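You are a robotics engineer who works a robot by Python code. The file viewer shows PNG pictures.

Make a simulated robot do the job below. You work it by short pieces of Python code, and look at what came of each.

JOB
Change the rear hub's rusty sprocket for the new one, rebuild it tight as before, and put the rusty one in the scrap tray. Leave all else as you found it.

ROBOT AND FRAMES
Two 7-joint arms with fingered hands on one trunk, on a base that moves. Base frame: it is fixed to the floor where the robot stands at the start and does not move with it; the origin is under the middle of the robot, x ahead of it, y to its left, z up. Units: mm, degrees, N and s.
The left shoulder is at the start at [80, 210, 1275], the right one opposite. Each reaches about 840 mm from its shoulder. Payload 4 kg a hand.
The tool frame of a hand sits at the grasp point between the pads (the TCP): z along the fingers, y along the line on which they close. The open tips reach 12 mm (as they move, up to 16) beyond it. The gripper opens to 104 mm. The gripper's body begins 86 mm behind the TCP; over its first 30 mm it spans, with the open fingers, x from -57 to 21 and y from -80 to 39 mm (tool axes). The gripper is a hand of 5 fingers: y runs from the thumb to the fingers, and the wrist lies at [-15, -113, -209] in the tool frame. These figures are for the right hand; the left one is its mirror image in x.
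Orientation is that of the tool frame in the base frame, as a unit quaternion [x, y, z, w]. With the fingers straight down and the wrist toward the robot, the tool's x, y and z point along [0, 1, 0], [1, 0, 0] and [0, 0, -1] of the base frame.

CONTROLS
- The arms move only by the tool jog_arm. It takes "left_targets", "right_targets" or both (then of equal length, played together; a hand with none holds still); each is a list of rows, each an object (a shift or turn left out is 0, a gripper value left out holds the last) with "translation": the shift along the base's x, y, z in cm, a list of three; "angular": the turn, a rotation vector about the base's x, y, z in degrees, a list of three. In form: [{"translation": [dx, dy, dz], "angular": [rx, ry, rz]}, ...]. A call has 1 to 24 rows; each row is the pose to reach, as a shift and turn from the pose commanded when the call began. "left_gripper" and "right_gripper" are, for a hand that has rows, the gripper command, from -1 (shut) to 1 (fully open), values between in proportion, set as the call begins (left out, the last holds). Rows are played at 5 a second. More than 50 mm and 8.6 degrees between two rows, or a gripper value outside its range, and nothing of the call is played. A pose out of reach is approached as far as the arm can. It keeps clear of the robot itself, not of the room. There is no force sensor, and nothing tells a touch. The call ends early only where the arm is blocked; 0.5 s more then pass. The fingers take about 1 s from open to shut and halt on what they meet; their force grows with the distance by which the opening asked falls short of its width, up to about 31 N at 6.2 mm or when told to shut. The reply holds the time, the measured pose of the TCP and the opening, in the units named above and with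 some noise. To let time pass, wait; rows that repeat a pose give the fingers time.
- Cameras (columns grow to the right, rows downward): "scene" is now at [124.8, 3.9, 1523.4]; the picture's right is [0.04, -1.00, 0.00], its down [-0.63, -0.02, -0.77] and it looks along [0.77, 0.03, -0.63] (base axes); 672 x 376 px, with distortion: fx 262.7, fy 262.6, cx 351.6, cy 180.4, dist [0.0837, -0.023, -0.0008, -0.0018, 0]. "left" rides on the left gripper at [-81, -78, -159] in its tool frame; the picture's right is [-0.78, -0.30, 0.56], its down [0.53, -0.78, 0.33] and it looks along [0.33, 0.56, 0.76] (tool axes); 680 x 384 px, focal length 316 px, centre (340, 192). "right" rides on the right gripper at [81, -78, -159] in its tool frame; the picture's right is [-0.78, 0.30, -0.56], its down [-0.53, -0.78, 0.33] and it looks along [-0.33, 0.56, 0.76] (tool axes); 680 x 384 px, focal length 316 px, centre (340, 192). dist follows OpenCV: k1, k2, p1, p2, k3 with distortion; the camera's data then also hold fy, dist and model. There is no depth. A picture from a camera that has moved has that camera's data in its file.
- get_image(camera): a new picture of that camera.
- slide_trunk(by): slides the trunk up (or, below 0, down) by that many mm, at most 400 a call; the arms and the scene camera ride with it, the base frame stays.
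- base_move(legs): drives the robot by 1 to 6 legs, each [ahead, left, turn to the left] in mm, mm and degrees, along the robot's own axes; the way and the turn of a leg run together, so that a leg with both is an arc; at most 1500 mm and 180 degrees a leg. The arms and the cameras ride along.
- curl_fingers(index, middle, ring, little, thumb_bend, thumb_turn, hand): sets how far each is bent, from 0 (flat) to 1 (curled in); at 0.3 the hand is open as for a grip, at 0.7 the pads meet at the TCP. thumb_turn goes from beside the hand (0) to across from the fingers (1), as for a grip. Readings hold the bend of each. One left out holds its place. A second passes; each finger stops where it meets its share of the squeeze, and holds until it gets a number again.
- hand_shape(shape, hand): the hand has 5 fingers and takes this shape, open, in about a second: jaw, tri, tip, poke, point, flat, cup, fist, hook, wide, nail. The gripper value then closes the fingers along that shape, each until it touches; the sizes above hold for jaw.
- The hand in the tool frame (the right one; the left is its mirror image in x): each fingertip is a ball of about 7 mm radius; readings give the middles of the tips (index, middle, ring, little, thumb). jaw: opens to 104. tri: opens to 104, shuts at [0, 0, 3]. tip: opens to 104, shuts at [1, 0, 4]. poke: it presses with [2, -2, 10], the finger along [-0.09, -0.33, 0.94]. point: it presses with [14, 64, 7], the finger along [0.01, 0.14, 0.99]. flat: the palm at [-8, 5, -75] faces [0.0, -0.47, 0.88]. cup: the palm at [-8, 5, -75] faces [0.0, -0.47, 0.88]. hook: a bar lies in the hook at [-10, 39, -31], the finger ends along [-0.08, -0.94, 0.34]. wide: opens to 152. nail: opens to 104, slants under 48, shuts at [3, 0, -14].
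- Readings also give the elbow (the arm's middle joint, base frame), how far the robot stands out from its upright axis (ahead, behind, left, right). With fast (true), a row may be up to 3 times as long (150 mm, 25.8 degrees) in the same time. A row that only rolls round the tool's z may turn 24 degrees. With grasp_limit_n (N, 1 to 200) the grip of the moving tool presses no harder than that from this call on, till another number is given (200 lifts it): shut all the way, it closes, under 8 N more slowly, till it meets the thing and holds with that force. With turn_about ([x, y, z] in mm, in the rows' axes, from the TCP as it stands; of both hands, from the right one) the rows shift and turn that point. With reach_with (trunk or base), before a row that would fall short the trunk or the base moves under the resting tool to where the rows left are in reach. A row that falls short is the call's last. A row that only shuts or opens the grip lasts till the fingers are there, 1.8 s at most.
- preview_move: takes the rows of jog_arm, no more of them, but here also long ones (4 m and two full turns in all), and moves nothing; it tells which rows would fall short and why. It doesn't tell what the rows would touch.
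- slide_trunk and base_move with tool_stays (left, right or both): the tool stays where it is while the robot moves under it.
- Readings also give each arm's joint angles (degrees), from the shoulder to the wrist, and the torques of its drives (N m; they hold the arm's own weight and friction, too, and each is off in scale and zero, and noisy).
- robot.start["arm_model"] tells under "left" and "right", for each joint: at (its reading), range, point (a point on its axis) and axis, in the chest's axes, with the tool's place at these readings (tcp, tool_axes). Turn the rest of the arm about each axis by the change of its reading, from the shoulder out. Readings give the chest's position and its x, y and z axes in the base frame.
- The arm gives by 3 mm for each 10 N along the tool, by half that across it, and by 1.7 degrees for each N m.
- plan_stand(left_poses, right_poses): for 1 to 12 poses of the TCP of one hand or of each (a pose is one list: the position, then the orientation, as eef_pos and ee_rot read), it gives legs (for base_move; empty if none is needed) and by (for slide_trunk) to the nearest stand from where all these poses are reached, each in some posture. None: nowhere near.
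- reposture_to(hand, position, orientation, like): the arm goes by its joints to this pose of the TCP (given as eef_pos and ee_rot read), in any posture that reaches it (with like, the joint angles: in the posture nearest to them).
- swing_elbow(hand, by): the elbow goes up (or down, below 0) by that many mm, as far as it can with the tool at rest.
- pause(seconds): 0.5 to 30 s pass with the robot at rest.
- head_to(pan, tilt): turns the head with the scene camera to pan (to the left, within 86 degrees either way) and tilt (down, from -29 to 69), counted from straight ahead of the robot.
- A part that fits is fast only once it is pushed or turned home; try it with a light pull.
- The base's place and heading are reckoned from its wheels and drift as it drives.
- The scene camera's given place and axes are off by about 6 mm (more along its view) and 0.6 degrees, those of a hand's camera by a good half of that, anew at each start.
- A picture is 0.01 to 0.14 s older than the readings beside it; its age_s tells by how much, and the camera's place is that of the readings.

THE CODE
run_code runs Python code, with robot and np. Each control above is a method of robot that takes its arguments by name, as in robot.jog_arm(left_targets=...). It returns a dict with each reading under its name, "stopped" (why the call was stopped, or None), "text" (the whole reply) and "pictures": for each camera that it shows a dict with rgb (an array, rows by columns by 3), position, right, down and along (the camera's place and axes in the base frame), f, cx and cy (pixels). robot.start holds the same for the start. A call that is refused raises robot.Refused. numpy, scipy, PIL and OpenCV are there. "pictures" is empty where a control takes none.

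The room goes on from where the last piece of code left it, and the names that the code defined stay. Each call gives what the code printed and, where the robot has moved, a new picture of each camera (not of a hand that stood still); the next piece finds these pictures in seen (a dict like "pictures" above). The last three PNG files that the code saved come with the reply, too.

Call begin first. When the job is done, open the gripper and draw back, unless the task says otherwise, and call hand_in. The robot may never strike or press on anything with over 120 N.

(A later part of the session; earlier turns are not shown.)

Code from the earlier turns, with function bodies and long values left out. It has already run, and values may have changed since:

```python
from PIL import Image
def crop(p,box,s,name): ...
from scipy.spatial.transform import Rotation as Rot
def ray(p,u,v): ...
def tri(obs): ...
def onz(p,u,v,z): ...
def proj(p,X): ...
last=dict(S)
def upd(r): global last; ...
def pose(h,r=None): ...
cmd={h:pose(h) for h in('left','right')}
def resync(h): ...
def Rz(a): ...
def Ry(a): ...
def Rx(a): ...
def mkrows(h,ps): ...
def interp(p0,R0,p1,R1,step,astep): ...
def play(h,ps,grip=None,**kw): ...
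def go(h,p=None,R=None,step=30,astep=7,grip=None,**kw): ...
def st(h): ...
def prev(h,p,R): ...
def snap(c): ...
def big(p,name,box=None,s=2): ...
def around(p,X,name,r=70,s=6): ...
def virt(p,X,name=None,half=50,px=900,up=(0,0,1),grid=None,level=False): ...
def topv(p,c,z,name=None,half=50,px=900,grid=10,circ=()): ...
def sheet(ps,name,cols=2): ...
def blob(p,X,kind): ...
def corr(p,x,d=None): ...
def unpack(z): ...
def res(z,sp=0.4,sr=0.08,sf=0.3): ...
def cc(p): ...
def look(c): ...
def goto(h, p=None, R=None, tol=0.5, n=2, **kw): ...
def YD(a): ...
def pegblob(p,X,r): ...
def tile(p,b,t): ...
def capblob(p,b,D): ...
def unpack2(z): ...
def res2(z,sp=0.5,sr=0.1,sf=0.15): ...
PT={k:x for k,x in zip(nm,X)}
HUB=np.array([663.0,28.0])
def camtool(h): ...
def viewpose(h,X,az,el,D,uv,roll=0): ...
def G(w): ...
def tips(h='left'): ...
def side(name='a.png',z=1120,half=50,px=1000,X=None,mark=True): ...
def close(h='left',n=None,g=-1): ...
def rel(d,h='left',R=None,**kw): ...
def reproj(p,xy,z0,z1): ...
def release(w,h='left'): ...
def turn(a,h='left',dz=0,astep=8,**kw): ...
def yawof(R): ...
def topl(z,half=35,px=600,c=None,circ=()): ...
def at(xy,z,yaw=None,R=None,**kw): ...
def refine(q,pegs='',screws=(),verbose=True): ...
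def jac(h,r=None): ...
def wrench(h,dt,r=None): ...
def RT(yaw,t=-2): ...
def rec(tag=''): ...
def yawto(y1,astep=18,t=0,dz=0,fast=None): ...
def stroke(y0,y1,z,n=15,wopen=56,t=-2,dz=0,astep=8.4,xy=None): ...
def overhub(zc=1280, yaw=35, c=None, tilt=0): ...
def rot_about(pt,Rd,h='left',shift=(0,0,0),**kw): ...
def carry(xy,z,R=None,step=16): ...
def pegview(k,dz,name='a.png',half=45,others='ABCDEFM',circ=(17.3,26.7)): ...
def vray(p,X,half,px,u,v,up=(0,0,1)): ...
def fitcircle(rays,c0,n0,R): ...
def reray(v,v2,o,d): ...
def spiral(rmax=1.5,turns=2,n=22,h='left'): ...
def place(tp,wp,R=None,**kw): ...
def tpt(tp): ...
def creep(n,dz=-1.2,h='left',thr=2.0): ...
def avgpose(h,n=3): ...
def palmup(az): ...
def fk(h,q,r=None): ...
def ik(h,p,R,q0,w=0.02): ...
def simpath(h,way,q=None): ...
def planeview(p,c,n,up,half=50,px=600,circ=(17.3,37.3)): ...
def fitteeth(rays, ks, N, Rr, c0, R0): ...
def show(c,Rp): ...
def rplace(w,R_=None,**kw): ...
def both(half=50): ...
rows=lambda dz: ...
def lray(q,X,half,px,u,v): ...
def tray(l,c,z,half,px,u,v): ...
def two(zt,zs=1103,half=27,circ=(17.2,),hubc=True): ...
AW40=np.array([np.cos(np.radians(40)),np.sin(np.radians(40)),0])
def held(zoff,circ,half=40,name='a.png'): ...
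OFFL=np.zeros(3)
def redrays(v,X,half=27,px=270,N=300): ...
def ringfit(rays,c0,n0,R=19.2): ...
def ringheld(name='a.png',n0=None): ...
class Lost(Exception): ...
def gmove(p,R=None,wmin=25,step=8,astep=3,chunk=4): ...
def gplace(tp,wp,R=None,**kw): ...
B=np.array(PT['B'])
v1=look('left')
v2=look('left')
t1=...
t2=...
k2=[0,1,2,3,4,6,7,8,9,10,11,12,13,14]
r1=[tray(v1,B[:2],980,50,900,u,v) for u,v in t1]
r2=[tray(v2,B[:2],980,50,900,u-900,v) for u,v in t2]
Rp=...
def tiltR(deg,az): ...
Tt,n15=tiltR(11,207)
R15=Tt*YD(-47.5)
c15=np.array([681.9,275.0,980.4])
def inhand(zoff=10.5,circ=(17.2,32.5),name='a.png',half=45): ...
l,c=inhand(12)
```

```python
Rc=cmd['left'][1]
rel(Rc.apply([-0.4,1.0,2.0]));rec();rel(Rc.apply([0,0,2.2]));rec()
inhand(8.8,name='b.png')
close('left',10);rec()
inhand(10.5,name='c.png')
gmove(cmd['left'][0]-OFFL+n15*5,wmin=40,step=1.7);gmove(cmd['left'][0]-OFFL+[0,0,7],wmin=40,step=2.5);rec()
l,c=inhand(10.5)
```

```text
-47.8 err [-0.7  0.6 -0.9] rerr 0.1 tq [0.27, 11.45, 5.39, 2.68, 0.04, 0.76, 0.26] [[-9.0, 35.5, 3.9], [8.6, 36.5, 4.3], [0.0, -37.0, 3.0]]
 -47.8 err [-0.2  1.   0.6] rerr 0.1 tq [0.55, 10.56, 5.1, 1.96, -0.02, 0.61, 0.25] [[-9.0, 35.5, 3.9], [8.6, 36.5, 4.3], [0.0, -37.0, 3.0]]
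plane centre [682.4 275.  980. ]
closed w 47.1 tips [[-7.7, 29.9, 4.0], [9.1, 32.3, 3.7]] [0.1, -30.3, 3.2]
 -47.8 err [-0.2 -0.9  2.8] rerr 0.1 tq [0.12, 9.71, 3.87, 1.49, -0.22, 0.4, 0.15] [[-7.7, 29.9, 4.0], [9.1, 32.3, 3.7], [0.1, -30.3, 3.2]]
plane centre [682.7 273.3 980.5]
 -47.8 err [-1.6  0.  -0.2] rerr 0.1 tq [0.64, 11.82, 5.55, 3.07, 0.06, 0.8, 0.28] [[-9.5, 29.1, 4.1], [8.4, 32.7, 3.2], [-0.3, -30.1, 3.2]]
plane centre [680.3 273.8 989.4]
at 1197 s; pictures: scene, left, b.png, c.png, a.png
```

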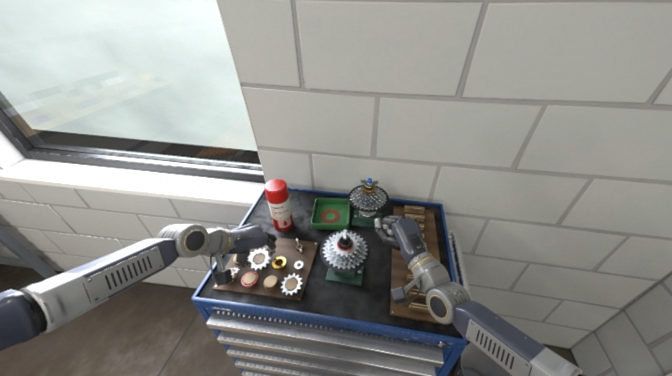

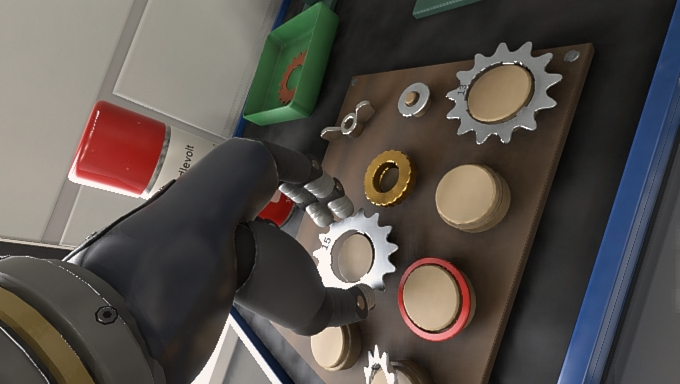

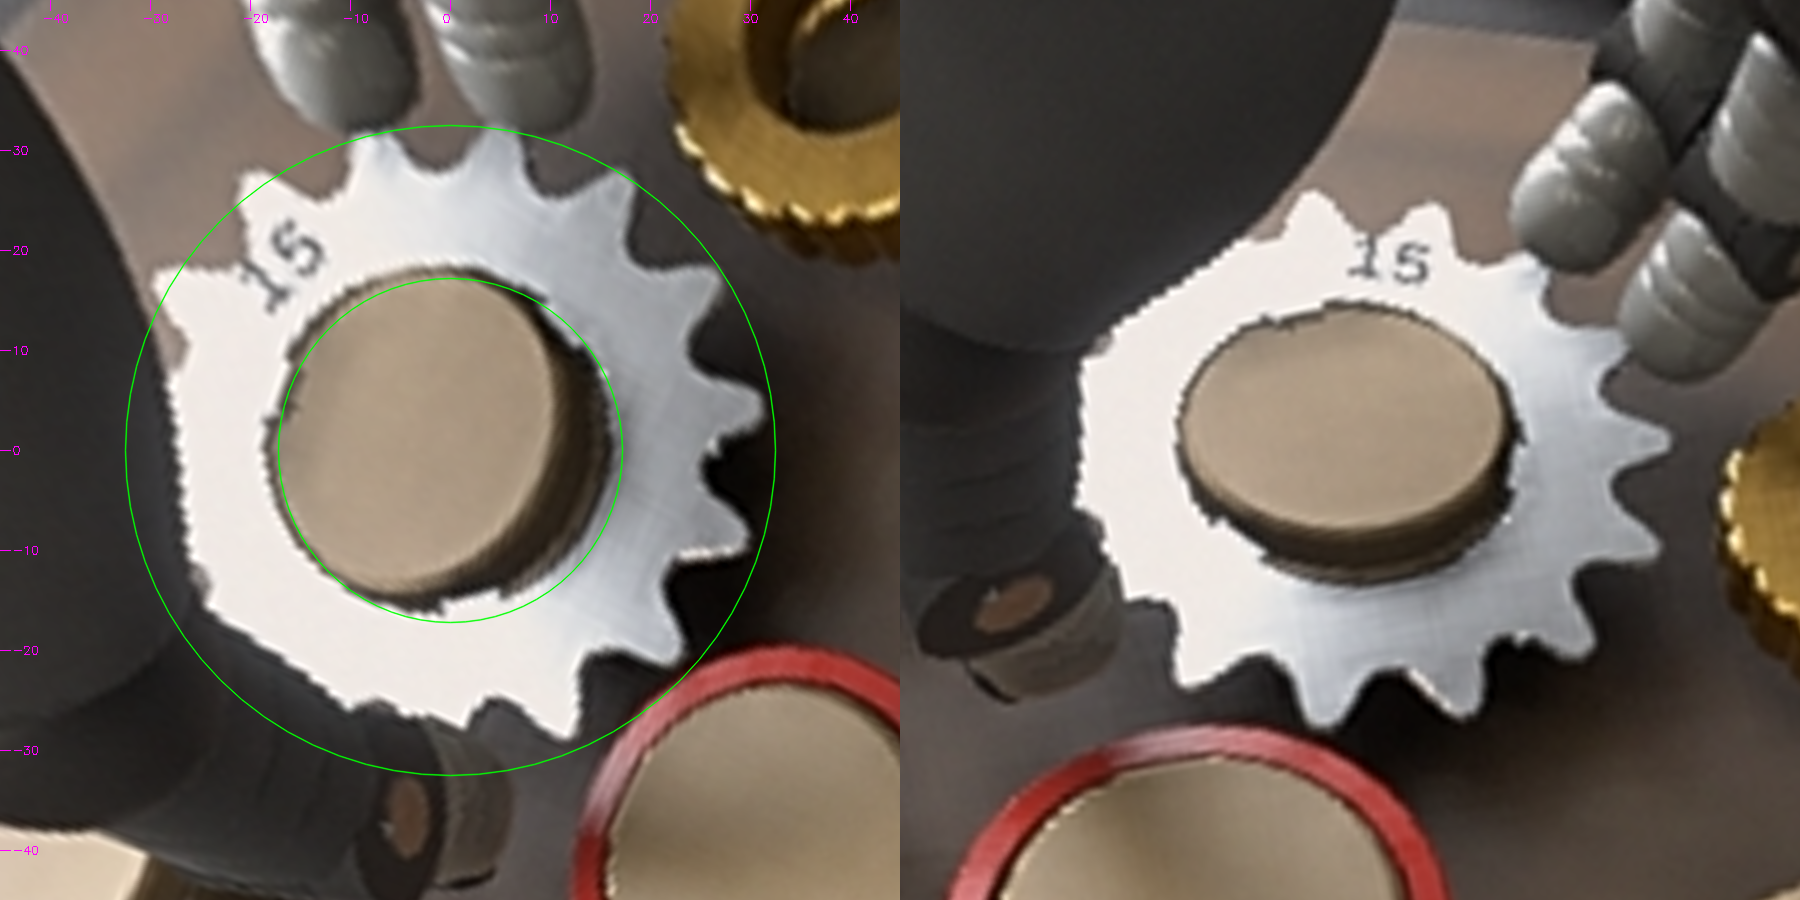

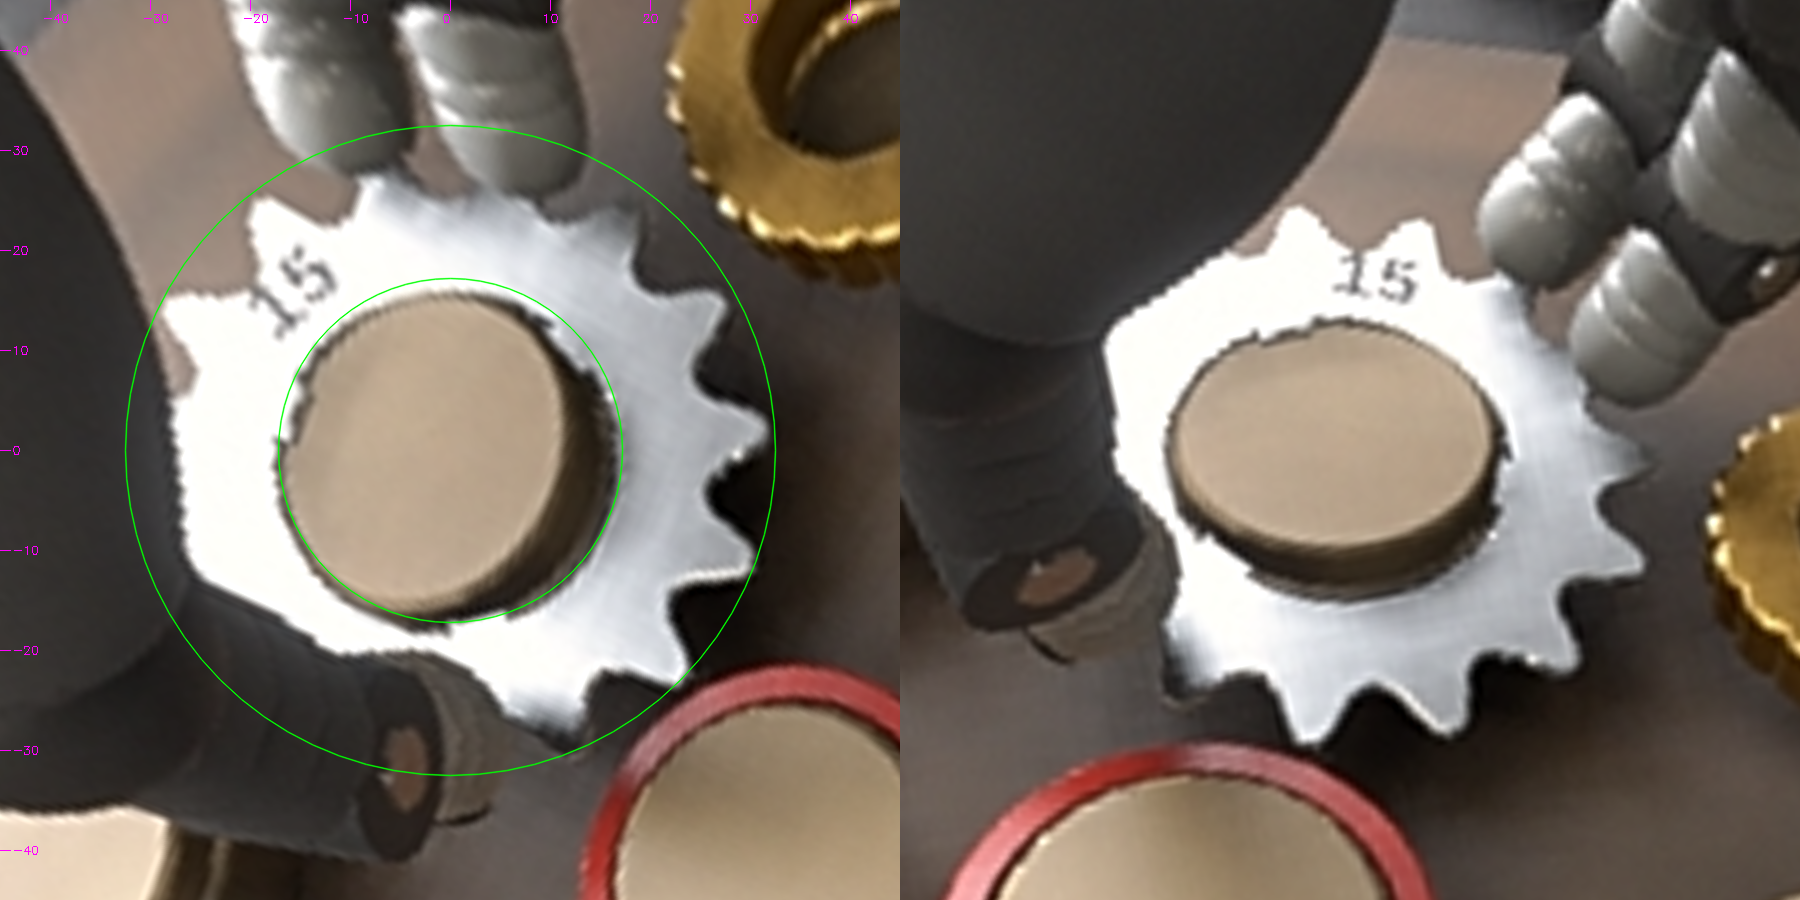

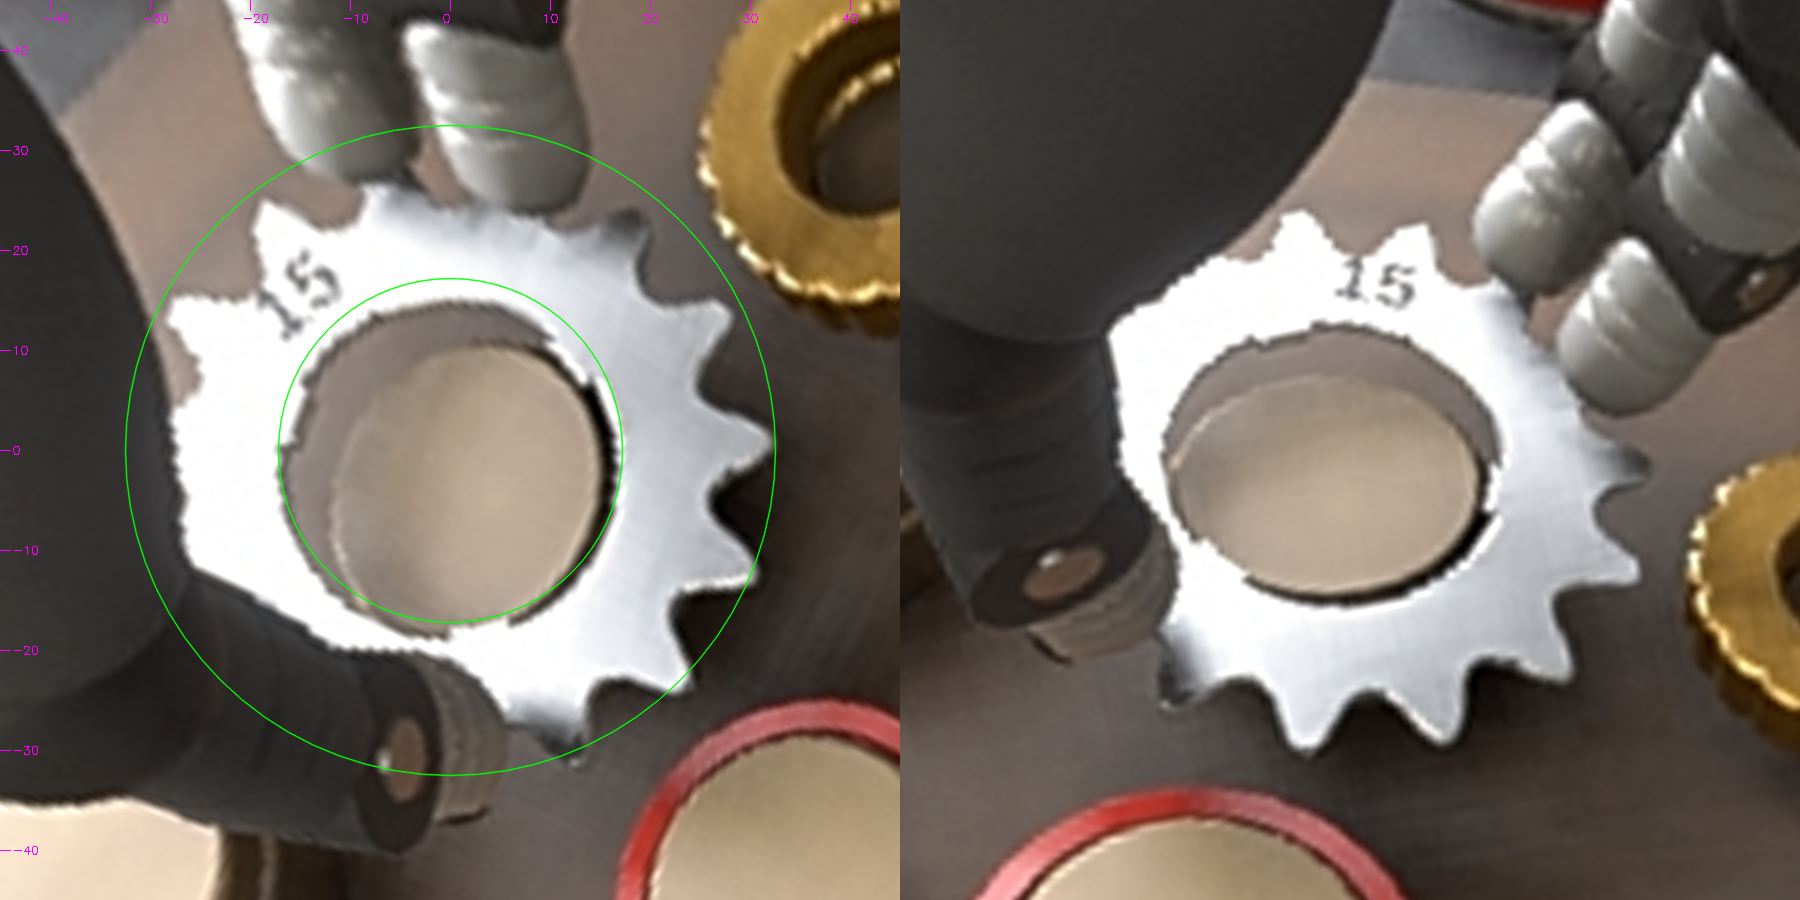

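```python
def pray(l,c,R,half,px,u,v):
    n=R.apply([0,0,-1]);up=R.apply([0,1,0]);r=np.cross(up,n);s=2*half/px
    P=c+(u-px/2)*s*r-(v-px/2)*s*up;o=l['position'];return o,(P-o)/np.linalg.norm(P-o)
p,R=pose('left')
tp=[(168,315),(262,200),(640,214),(730,310),(773,441),(760,576),(688,688),(578,762)]
c_,Rp=fitteeth([pray(l,c,R,45,900,u,v) for u,v in tp],[1,0,-3,-4,-5,-6,-7,-8],15,32.5,c,Tt*Rz(-11))
print(R.inv().apply(c_-p),R.inv().apply(Rp.apply([0,0,1])))
ims=[l['rgb'][190:330,290:420]]
gplace([0,0,11],[B[0],B[1],990],YD(-47.5),wmin=40,astep=2);rec()
for d in ([0,8,0],[0,-8,0],[8,0,0],[-8,0,0],[0,0,8],[0,0,-8])*2:
    gmove(cmd['left'][0]-OFFL+d,wmin=40)
rec();ims.append(look('left')['rgb'][190:330,290:420])
upd(robot.pause(seconds=6));rec();ims.append(look('left')['rgb'][190:330,290:420])
Image.fromarray(np.hstack(ims)).resize((1950,700),Image.BICUBIC).save('a.png')
```

```text
rms 0.46
[ 0.55 -1.6  11.48] [-0.01  0.01 -1.  ]
 -47.5 err [-1.6 -0.4 -0.7] rerr 0.1 tq [0.17, 13.24, 5.41, 2.41, 0.24, 0.56, 0.27] [[-9.5, 29.1, 4.1], [8.4, 32.7, 3.2], [-0.3, -30.1, 3.2]]
 -47.5 err [-1.3  1.5 -0.5] rerr 0.1 tq [0.02, 13.06, 5.24, 2.66, 0.2, 0.6, 0.33] [[-9.5, 29.1, 4.1], [8.4, 32.7, 3.2], [-0.3, -30.1, 3.2]]
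 -47.5 err [-1.2  1.5 -0.4] rerr 0.1 tq [0.56, 12.58, 4.94, 2.47, 0.27, 0.57, 0.27] [[-9.5, 29.1, 4.1], [8.4, 32.7, 3.2], [-0.3, -30.1, 3.2]]
at 1212 s; pictures: scene, left, a.png
```

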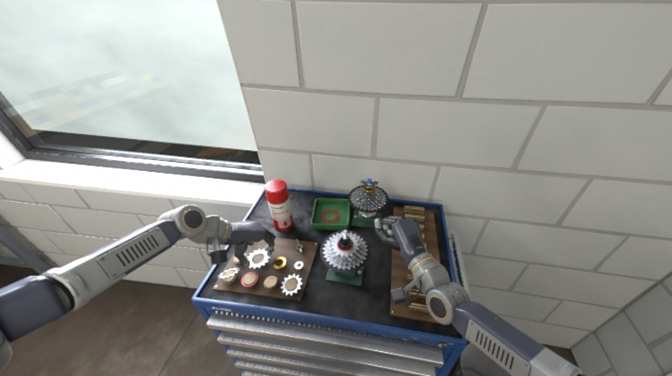

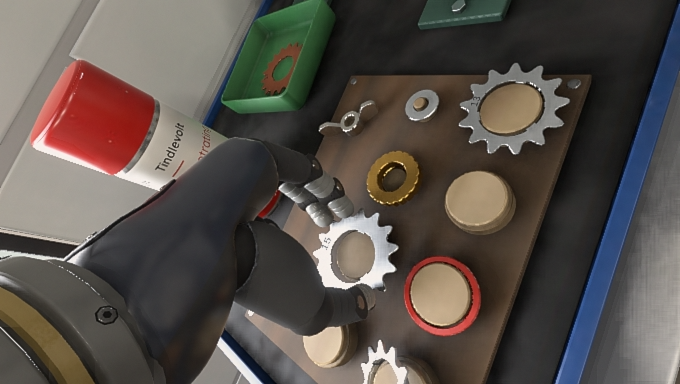

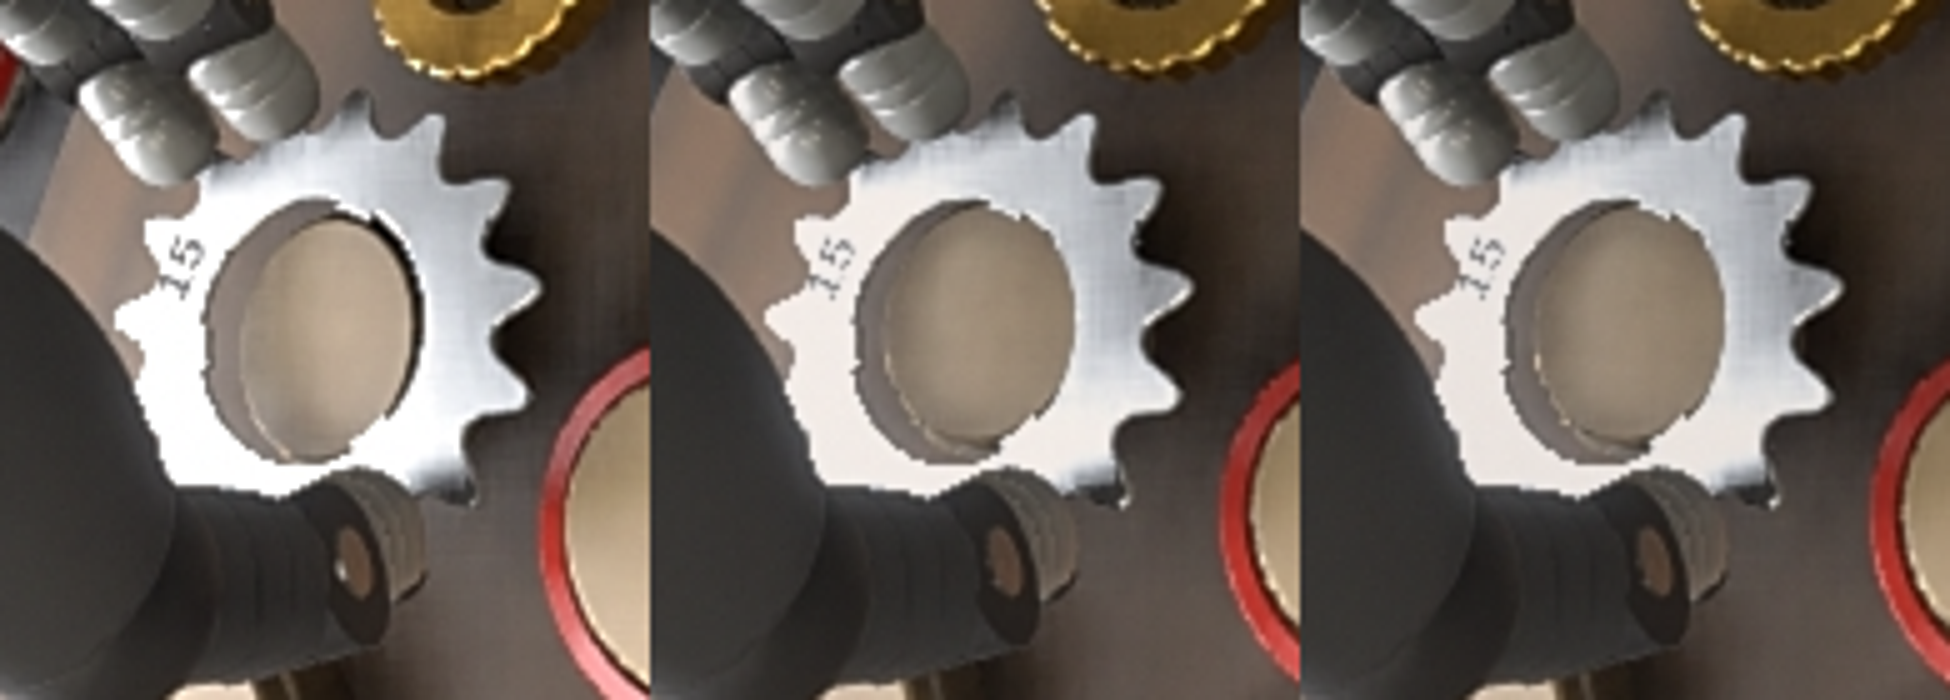

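```python
CP=np.array([0.3,-1.6,11.3]);Rk=YD(-45.5)
gplace(CP,[675,200,1040],Rk,wmin=42,step=9,chunk=6)
gplace(CP,[670,150,1150],wmin=42,step=10,chunk=6)
gplace(CP,[*HUB,1150],wmin=42,step=10,chunk=6);rec()
gplace(CP,[*HUB,1120],wmin=42,step=6);gplace(CP,[*HUB,1104.5],wmin=42,step=4);rec()
l,q=two(tpt(CP)[2],circ=(17.2,));print(tpt(CP))
```

```text
-45.5 err [-1.6  0.9  0.6] rerr 0.1 tq [-0.35, 11.57, 5.2, 0.21, -0.4, 0.94, 0.31] [[-9.5, 29.1, 4.1], [8.9, 31.3, 3.8], [-0.3, -30.1, 3.2]]
 -45.5 err [-1.2  1.5  0.4] rerr 0.1 tq [-0.03, 12.57, 5.88, 0.02, -0.39, 0.87, 0.26] [[-9.5, 29.1, 4.1], [8.9, 31.3, 3.8], [-0.3, -30.1, 3.2]]
[ 661.8   29.5 1104.9]
at 1227 s; pictures: scene, left, a.png
```

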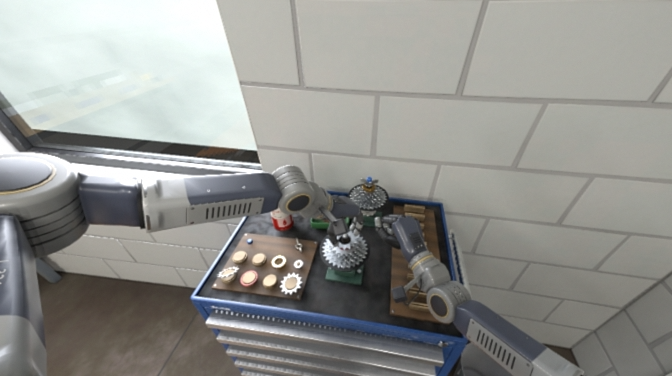

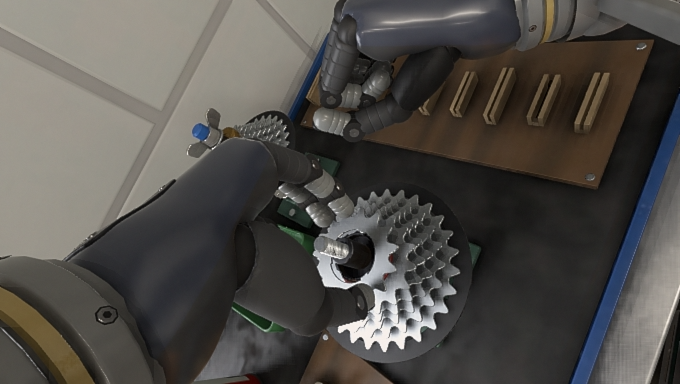

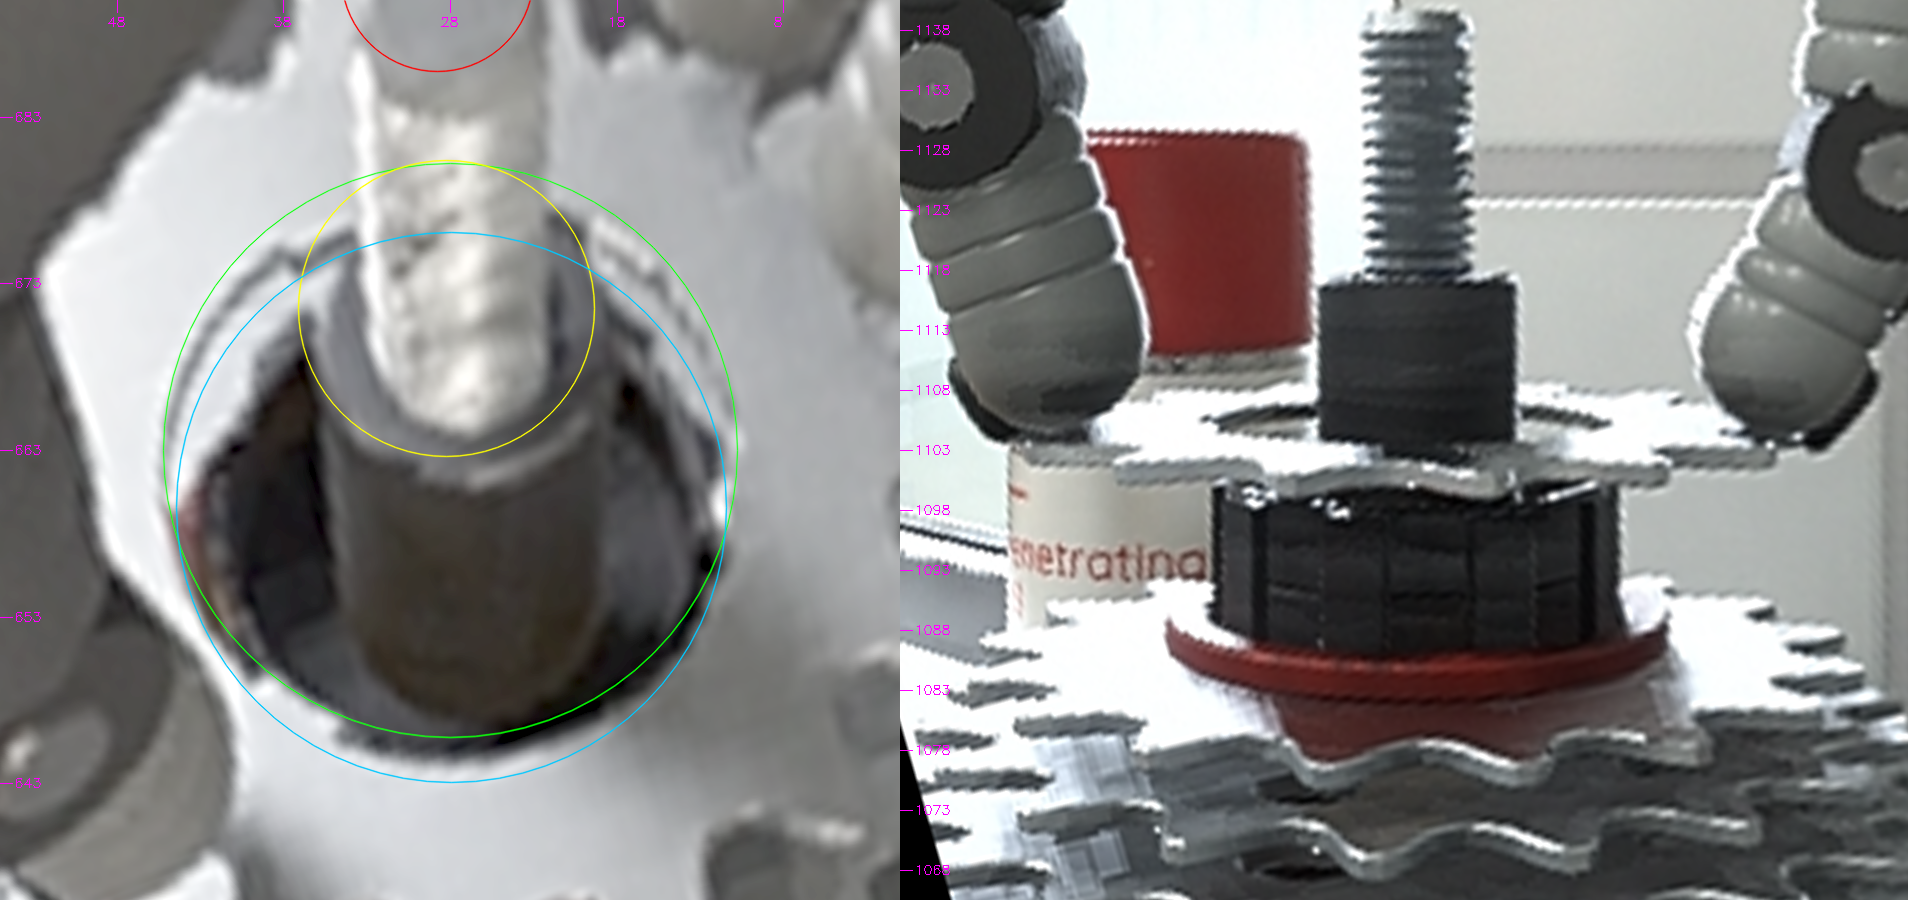

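```python
def down(n,dz=-1.2,wmin=38,emax=3.0):
    e0=None
    for i in range(n):
        rel([0,0,dz]);rec();e=(pose('left')[0]-cmd['left'][0]+OFFL)[2]
        if e>emax or last['left_width']<wmin: print('halt');break
rel([-0.2,-0.9,0])
down(6)
l,q=two(tpt(CP)[2],circ=(17.2,));print(tpt(CP))
```

```text
-45.5 err [-2.2  1.1 -0.1] rerr 0.1 tq [-0.06, 12.29, 5.87, 0.14, -0.28, 0.77, 0.23] [[-9.5, 29.1, 4.1], [8.9, 31.3, 3.8], [-0.3, -30.1, 3.2]]
 -45.5 err [-1.   0.7  1.2] rerr 0.1 tq [0.72, 13.05, 5.89, 0.62, -0.27, 0.75, 0.25] [[-9.5, 29.1, 4.1], [8.9, 31.3, 3.8], [-0.3, -30.1, 3.2]]
 -45.5 err [-1.4  0.9  1.5] rerr 0.1 tq [0.03, 11.87, 5.71, 0.9, -0.42, 0.93, 0.3] [[-9.5, 29.1, 4.1], [8.9, 31.3, 3.8], [-0.3, -30.1, 3.2]]
 -45.5 err [-0.8 -0.4  1. ] rerr 0.1 tq [0.66, 11.58, 4.62, 0.37, -0.45, 0.56, 0.24] [[-9.5, 29.1, 4.1], [8.9, 31.3, 3.8], [-0.3, -30.1, 3.2]]
 -45.5 err [-0.7 -0.6  2.1] rerr 0.1 tq [-0.34, 10.82, 4.33, 0.14, -0.32, 0.49, 0.22] [[-8.9, 28.1, 4.7], [8.9, 31.3, 3.8], [-0.3, -30.1, 3.2]]
 -45.5 err [-0.4 -0.6  3.3] rerr 0.1 tq [-0.52, 9.67, 3.52, 0.25, -0.32, 0.28, 0.28] [[-8.9, 28.1, 4.7], [8.9, 31.3, 3.8], [0.8, -30.9, 2.3]]
halt
[ 662.4   26.5 1100.6]
at 1230 s; pictures: scene, left, a.png
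```

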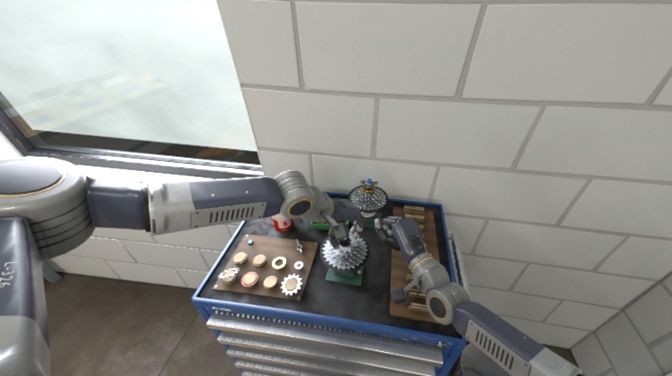

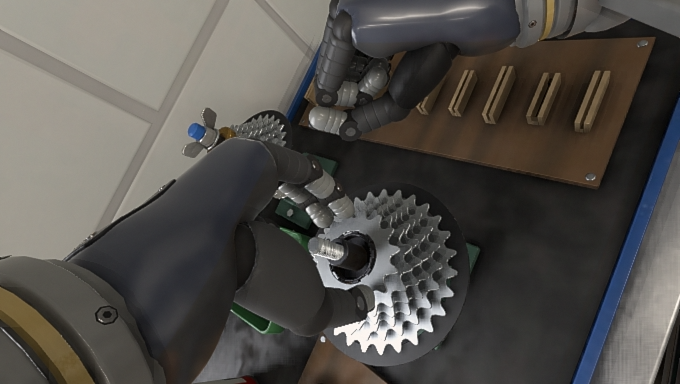

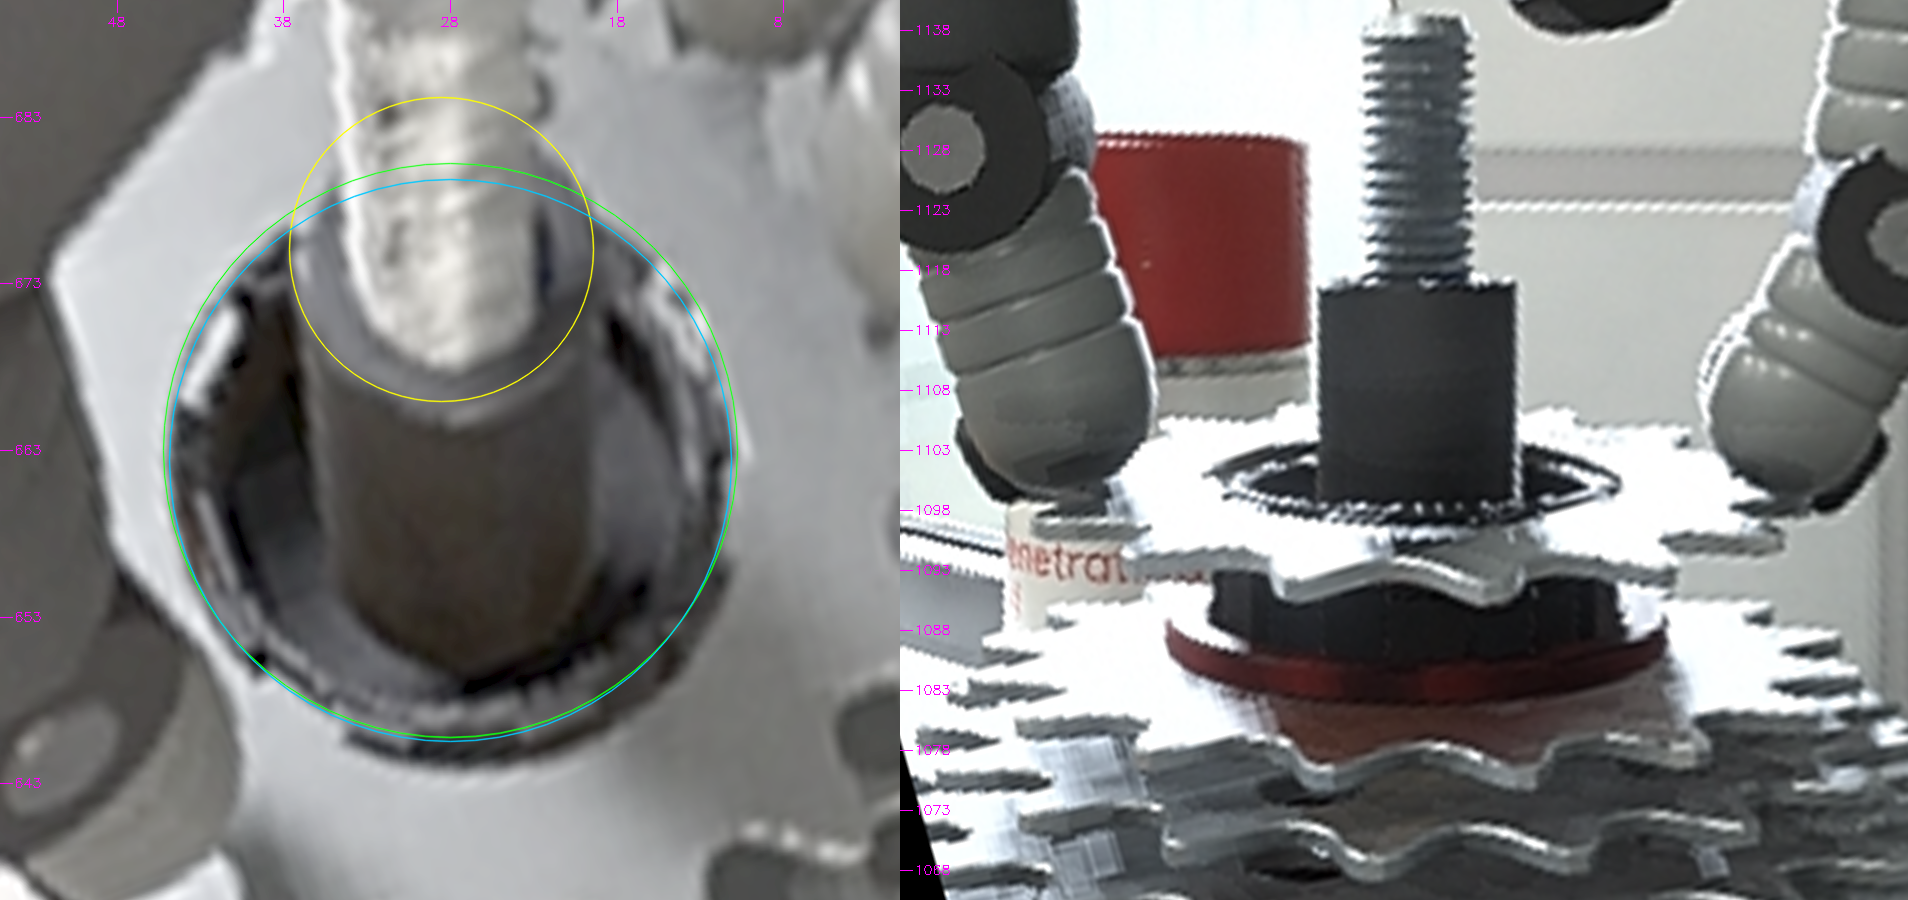

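```python
U24=np.array([np.cos(np.radians(24)),np.sin(np.radians(24)),0])
rel([0,0,1.5]);rec()
rel(1.0*U24);rec()
rel(0.7*U24);rec()
l,q=two(tpt(CP)[2],circ=(17.2,));print(tpt(CP))
```

```text
-45.5 err [-0.3 -0.3  1.8] rerr 0.1 tq [0.77, 11.29, 4.05, 0.16, -0.49, 0.49, 0.28] [[-8.9, 28.1, 4.7], [7.8, 31.9, 4.5], [0.0, -31.4, 2.4]]
 -45.5 err [-1.6  0.7  1. ] rerr 0.1 tq [0.72, 11.38, 4.9, -0.21, -0.5, 0.68, 0.18] [[-8.9, 28.1, 4.7], [7.8, 31.9, 4.5], [-0.3, -31.1, 4.0]]
 -45.5 err [-2.2  0.7  0.8] rerr 0.1 tq [0.52, 11.59, 5.19, -0.39, -0.55, 0.68, 0.17] [[-8.9, 28.1, 4.7], [8.6, 31.9, 4.0], [-0.3, -31.1, 4.0]]
[ 662.2   28.5 1099.6]
at 1232 s; pictures: scene, a.png
```

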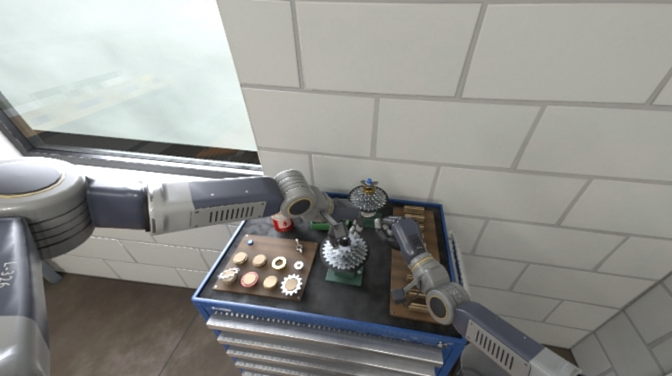

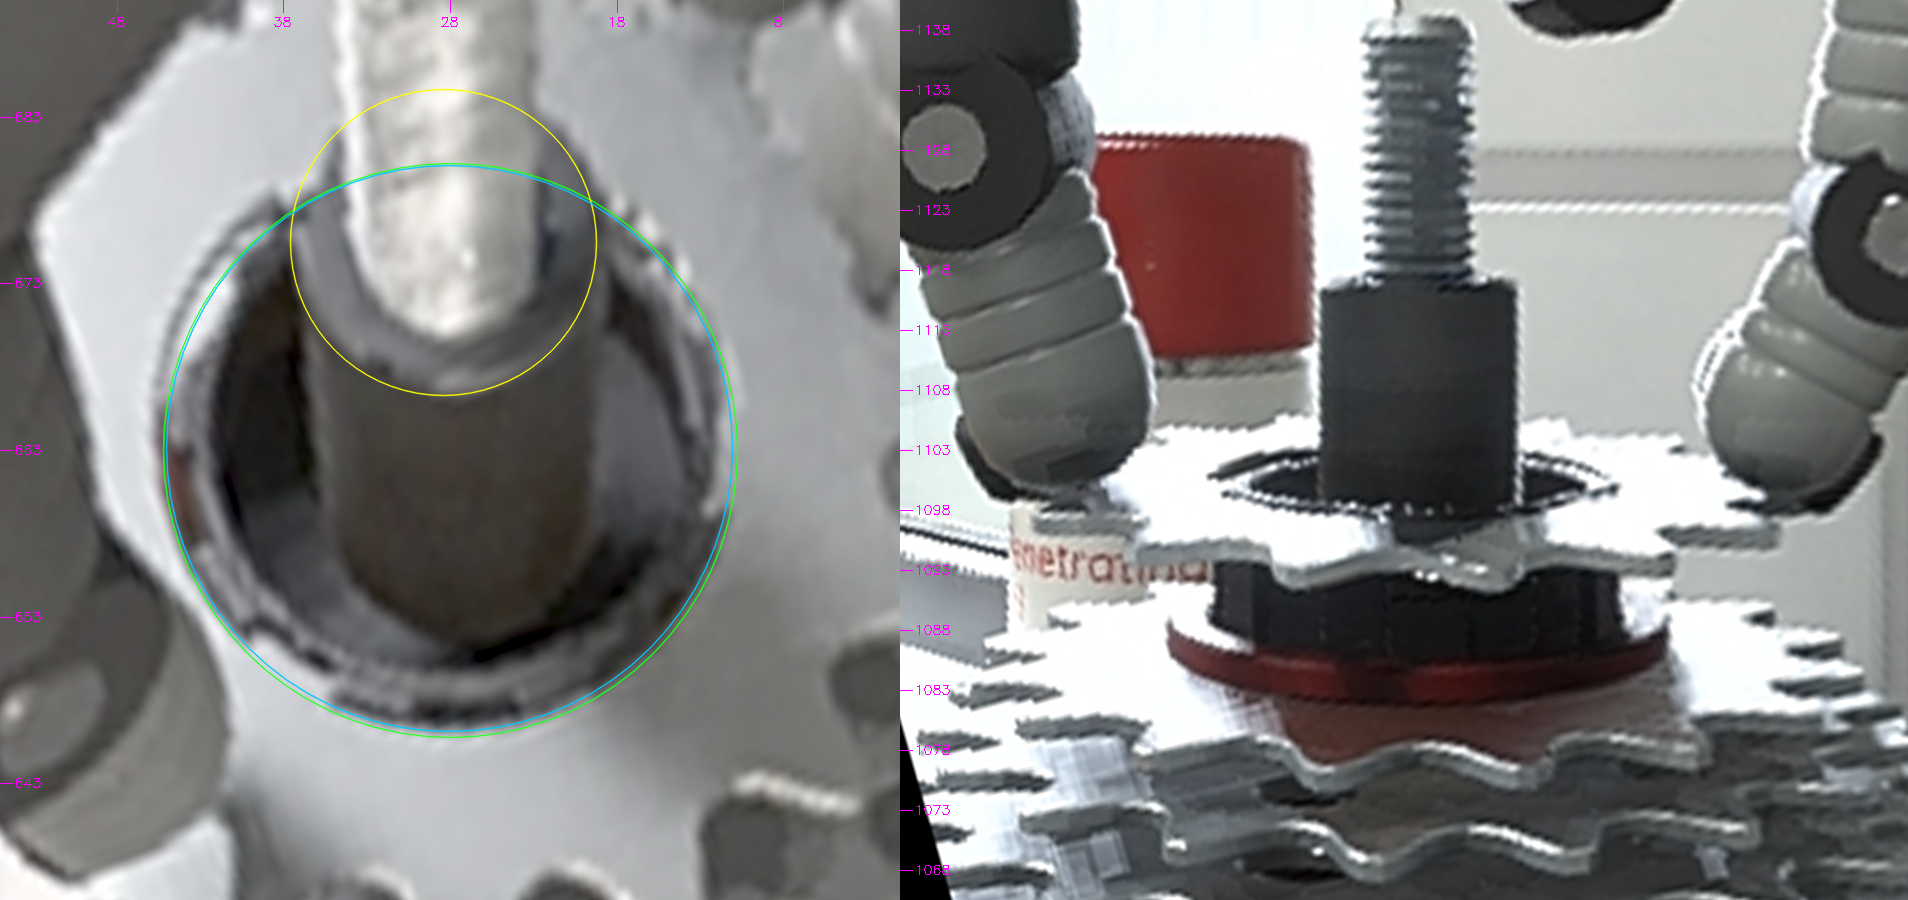

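```python
rel([0.3,-0.7,-0.5]);rec()
pc=np.array([*HUB,1100.])
for a in (-2,-1.5,1.5,2,2,-2):
    rot_about(pc,Rz(a));rec(a)
l,q=two(tpt(CP)[2],circ=(17.2,));print(tpt(CP))
```

```text
-45.5 err [-2.3  1.3  1.3] rerr 0.1 tq [0.26, 11.56, 4.54, -0.41, -0.55, 0.7, 0.21] [[-8.9, 28.1, 4.7], [8.3, 31.3, 4.0], [-0.3, -31.1, 4.0]]
-2 -47.5 err [-0.8  0.9  0. ] rerr 0.1 tq [0.47, 12.58, 6.63, 0.33, -0.33, 1.24, 0.21] [[-8.9, 28.1, 4.7], [9.5, 30.9, 4.0], [-0.3, -31.1, 4.0]]
-1.5 -49.0 err [-1.2  1.   0.3] rerr -0.0 tq [0.41, 12.32, 5.99, 0.6, -0.27, 0.88, 0.17] [[-8.9, 28.1, 4.7], [9.5, 30.9, 4.0], [-0.3, -31.1, 4.0]]
1.5 -47.5 err [-1.1  0.   1.8] rerr 0.1 tq [-0.33, 12.61, 6.06, 0.22, -0.28, 1.2, 0.25] [[-8.9, 28.1, 4.7], [9.5, 30.9, 4.0], [-0.3, -31.1, 4.0]]
2 -45.5 err [-1.3  0.1 -0.7] rerr 0.1 tq [0.03, 12.94, 6.07, 0.33, -0.32, 0.97, 0.32] [[-8.9, 28.1, 4.7], [9.5, 30.9, 4.0], [0.8, -31.1, 2.9]]
2 -43.5 err [-2.   0.3  0.7] rerr -0.2 tq [-0.18, 13.23, 6.19, 0.75, -0.48, 1.08, 0.34] [[-9.2, 24.1, 5.2], [7.4, 32.0, 4.1], [1.2, -30.6, 2.9]]
-2 -45.5 err [-2.1  0.5  0.5] rerr 0.3 tq [-0.94, 12.59, 6.38, 1.02, -0.3, 1.3, 0.29] [[-9.2, 24.1, 5.2], [9.3, 32.0, 3.9], [1.2, -30.6, 2.9]]
[ 662.6   27.6 1098.8]
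at 1236 s; pictures: scene, a.png
```

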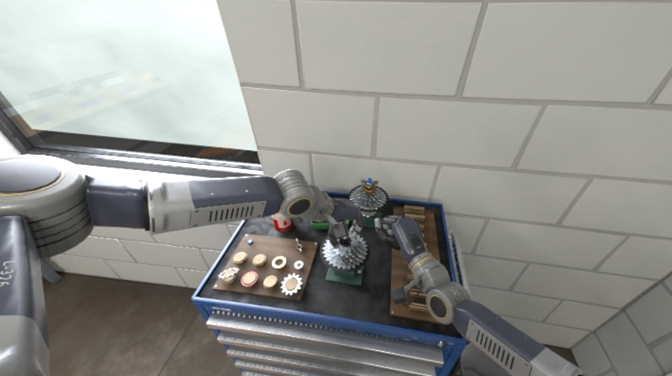

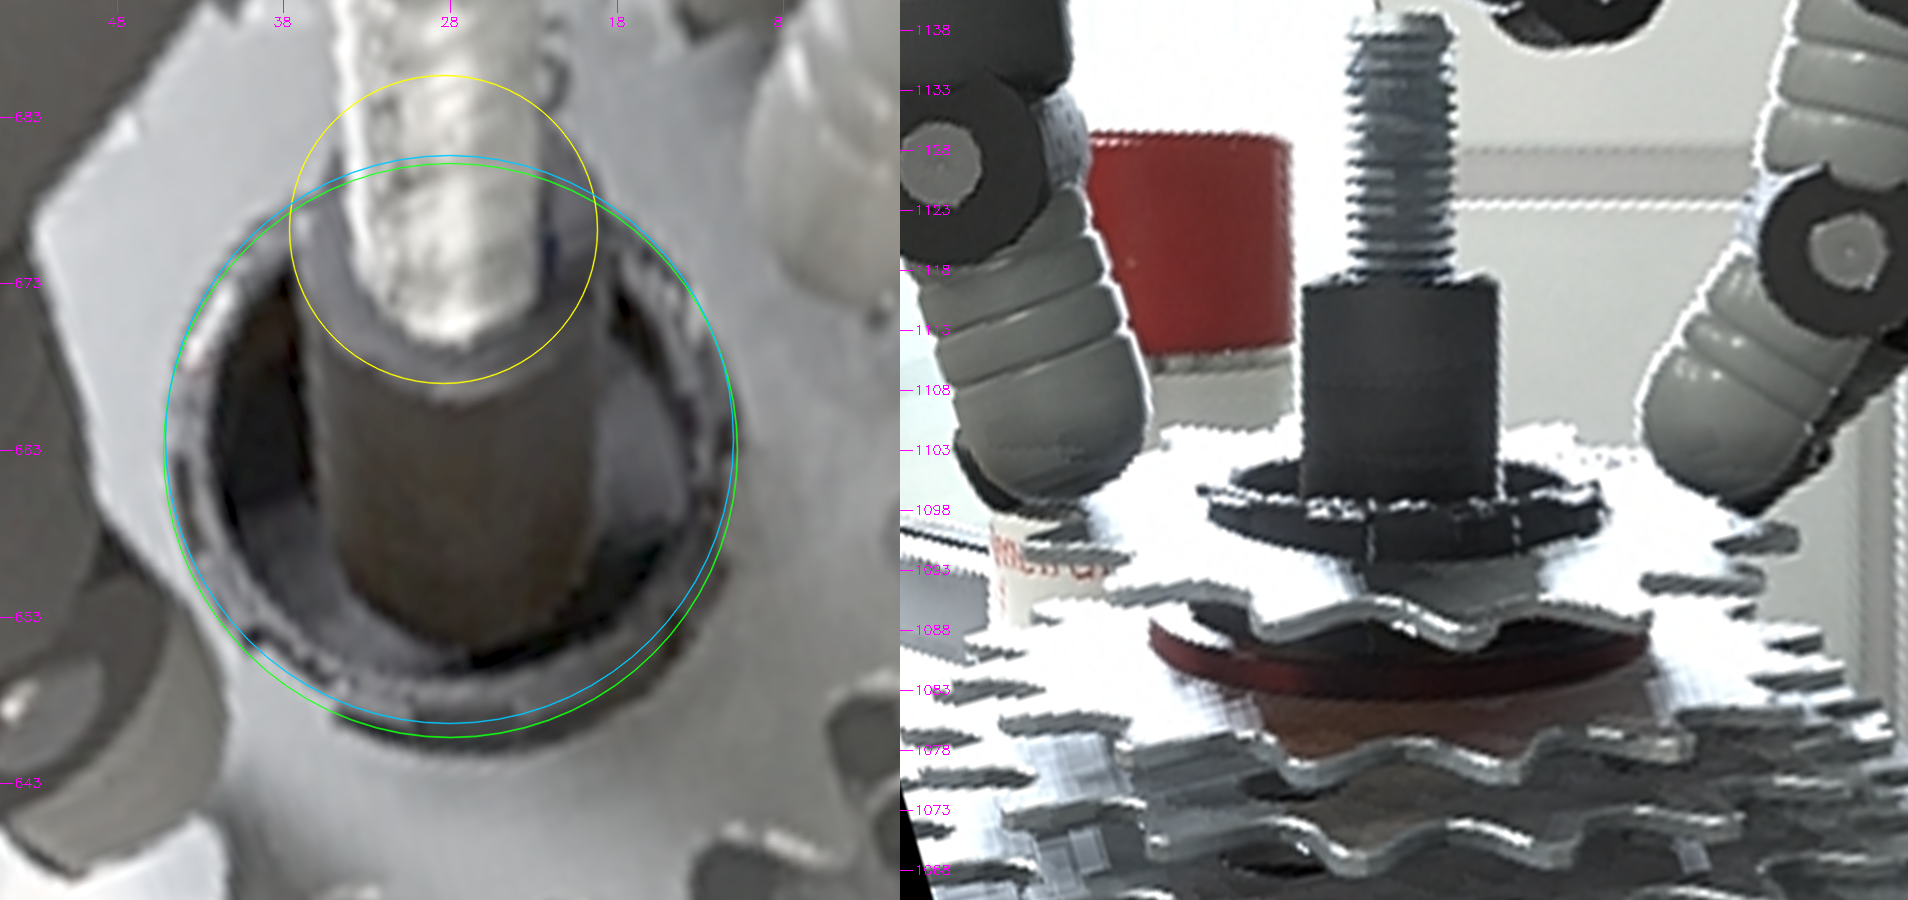

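```python
rel(-0.6*U24+[0,0,-1.0]);rec()
release(58);rec()
l,q=two(1091,circ=(17.2,))
```

```text
-45.5 err [-0.6  1.1  1.2] rerr 0.3 tq [-1.42, 11.27, 5.83, 1.14, -0.09, 1.24, 0.41] [[-9.2, 24.1, 5.2], [9.3, 32.0, 3.9], [1.2, -30.6, 2.9]]
 -45.5 err [-1.  -0.3 -1.2] rerr 0.3 tq [0.44, 12.48, 5.68, 0.49, -0.34, 0.85, 0.22] [[-9.9, 35.9, 4.3], [9.4, 36.3, 3.9], [-0.4, -37.0, 3.2]]
at 1238 s; pictures: scene, left, a.png
```

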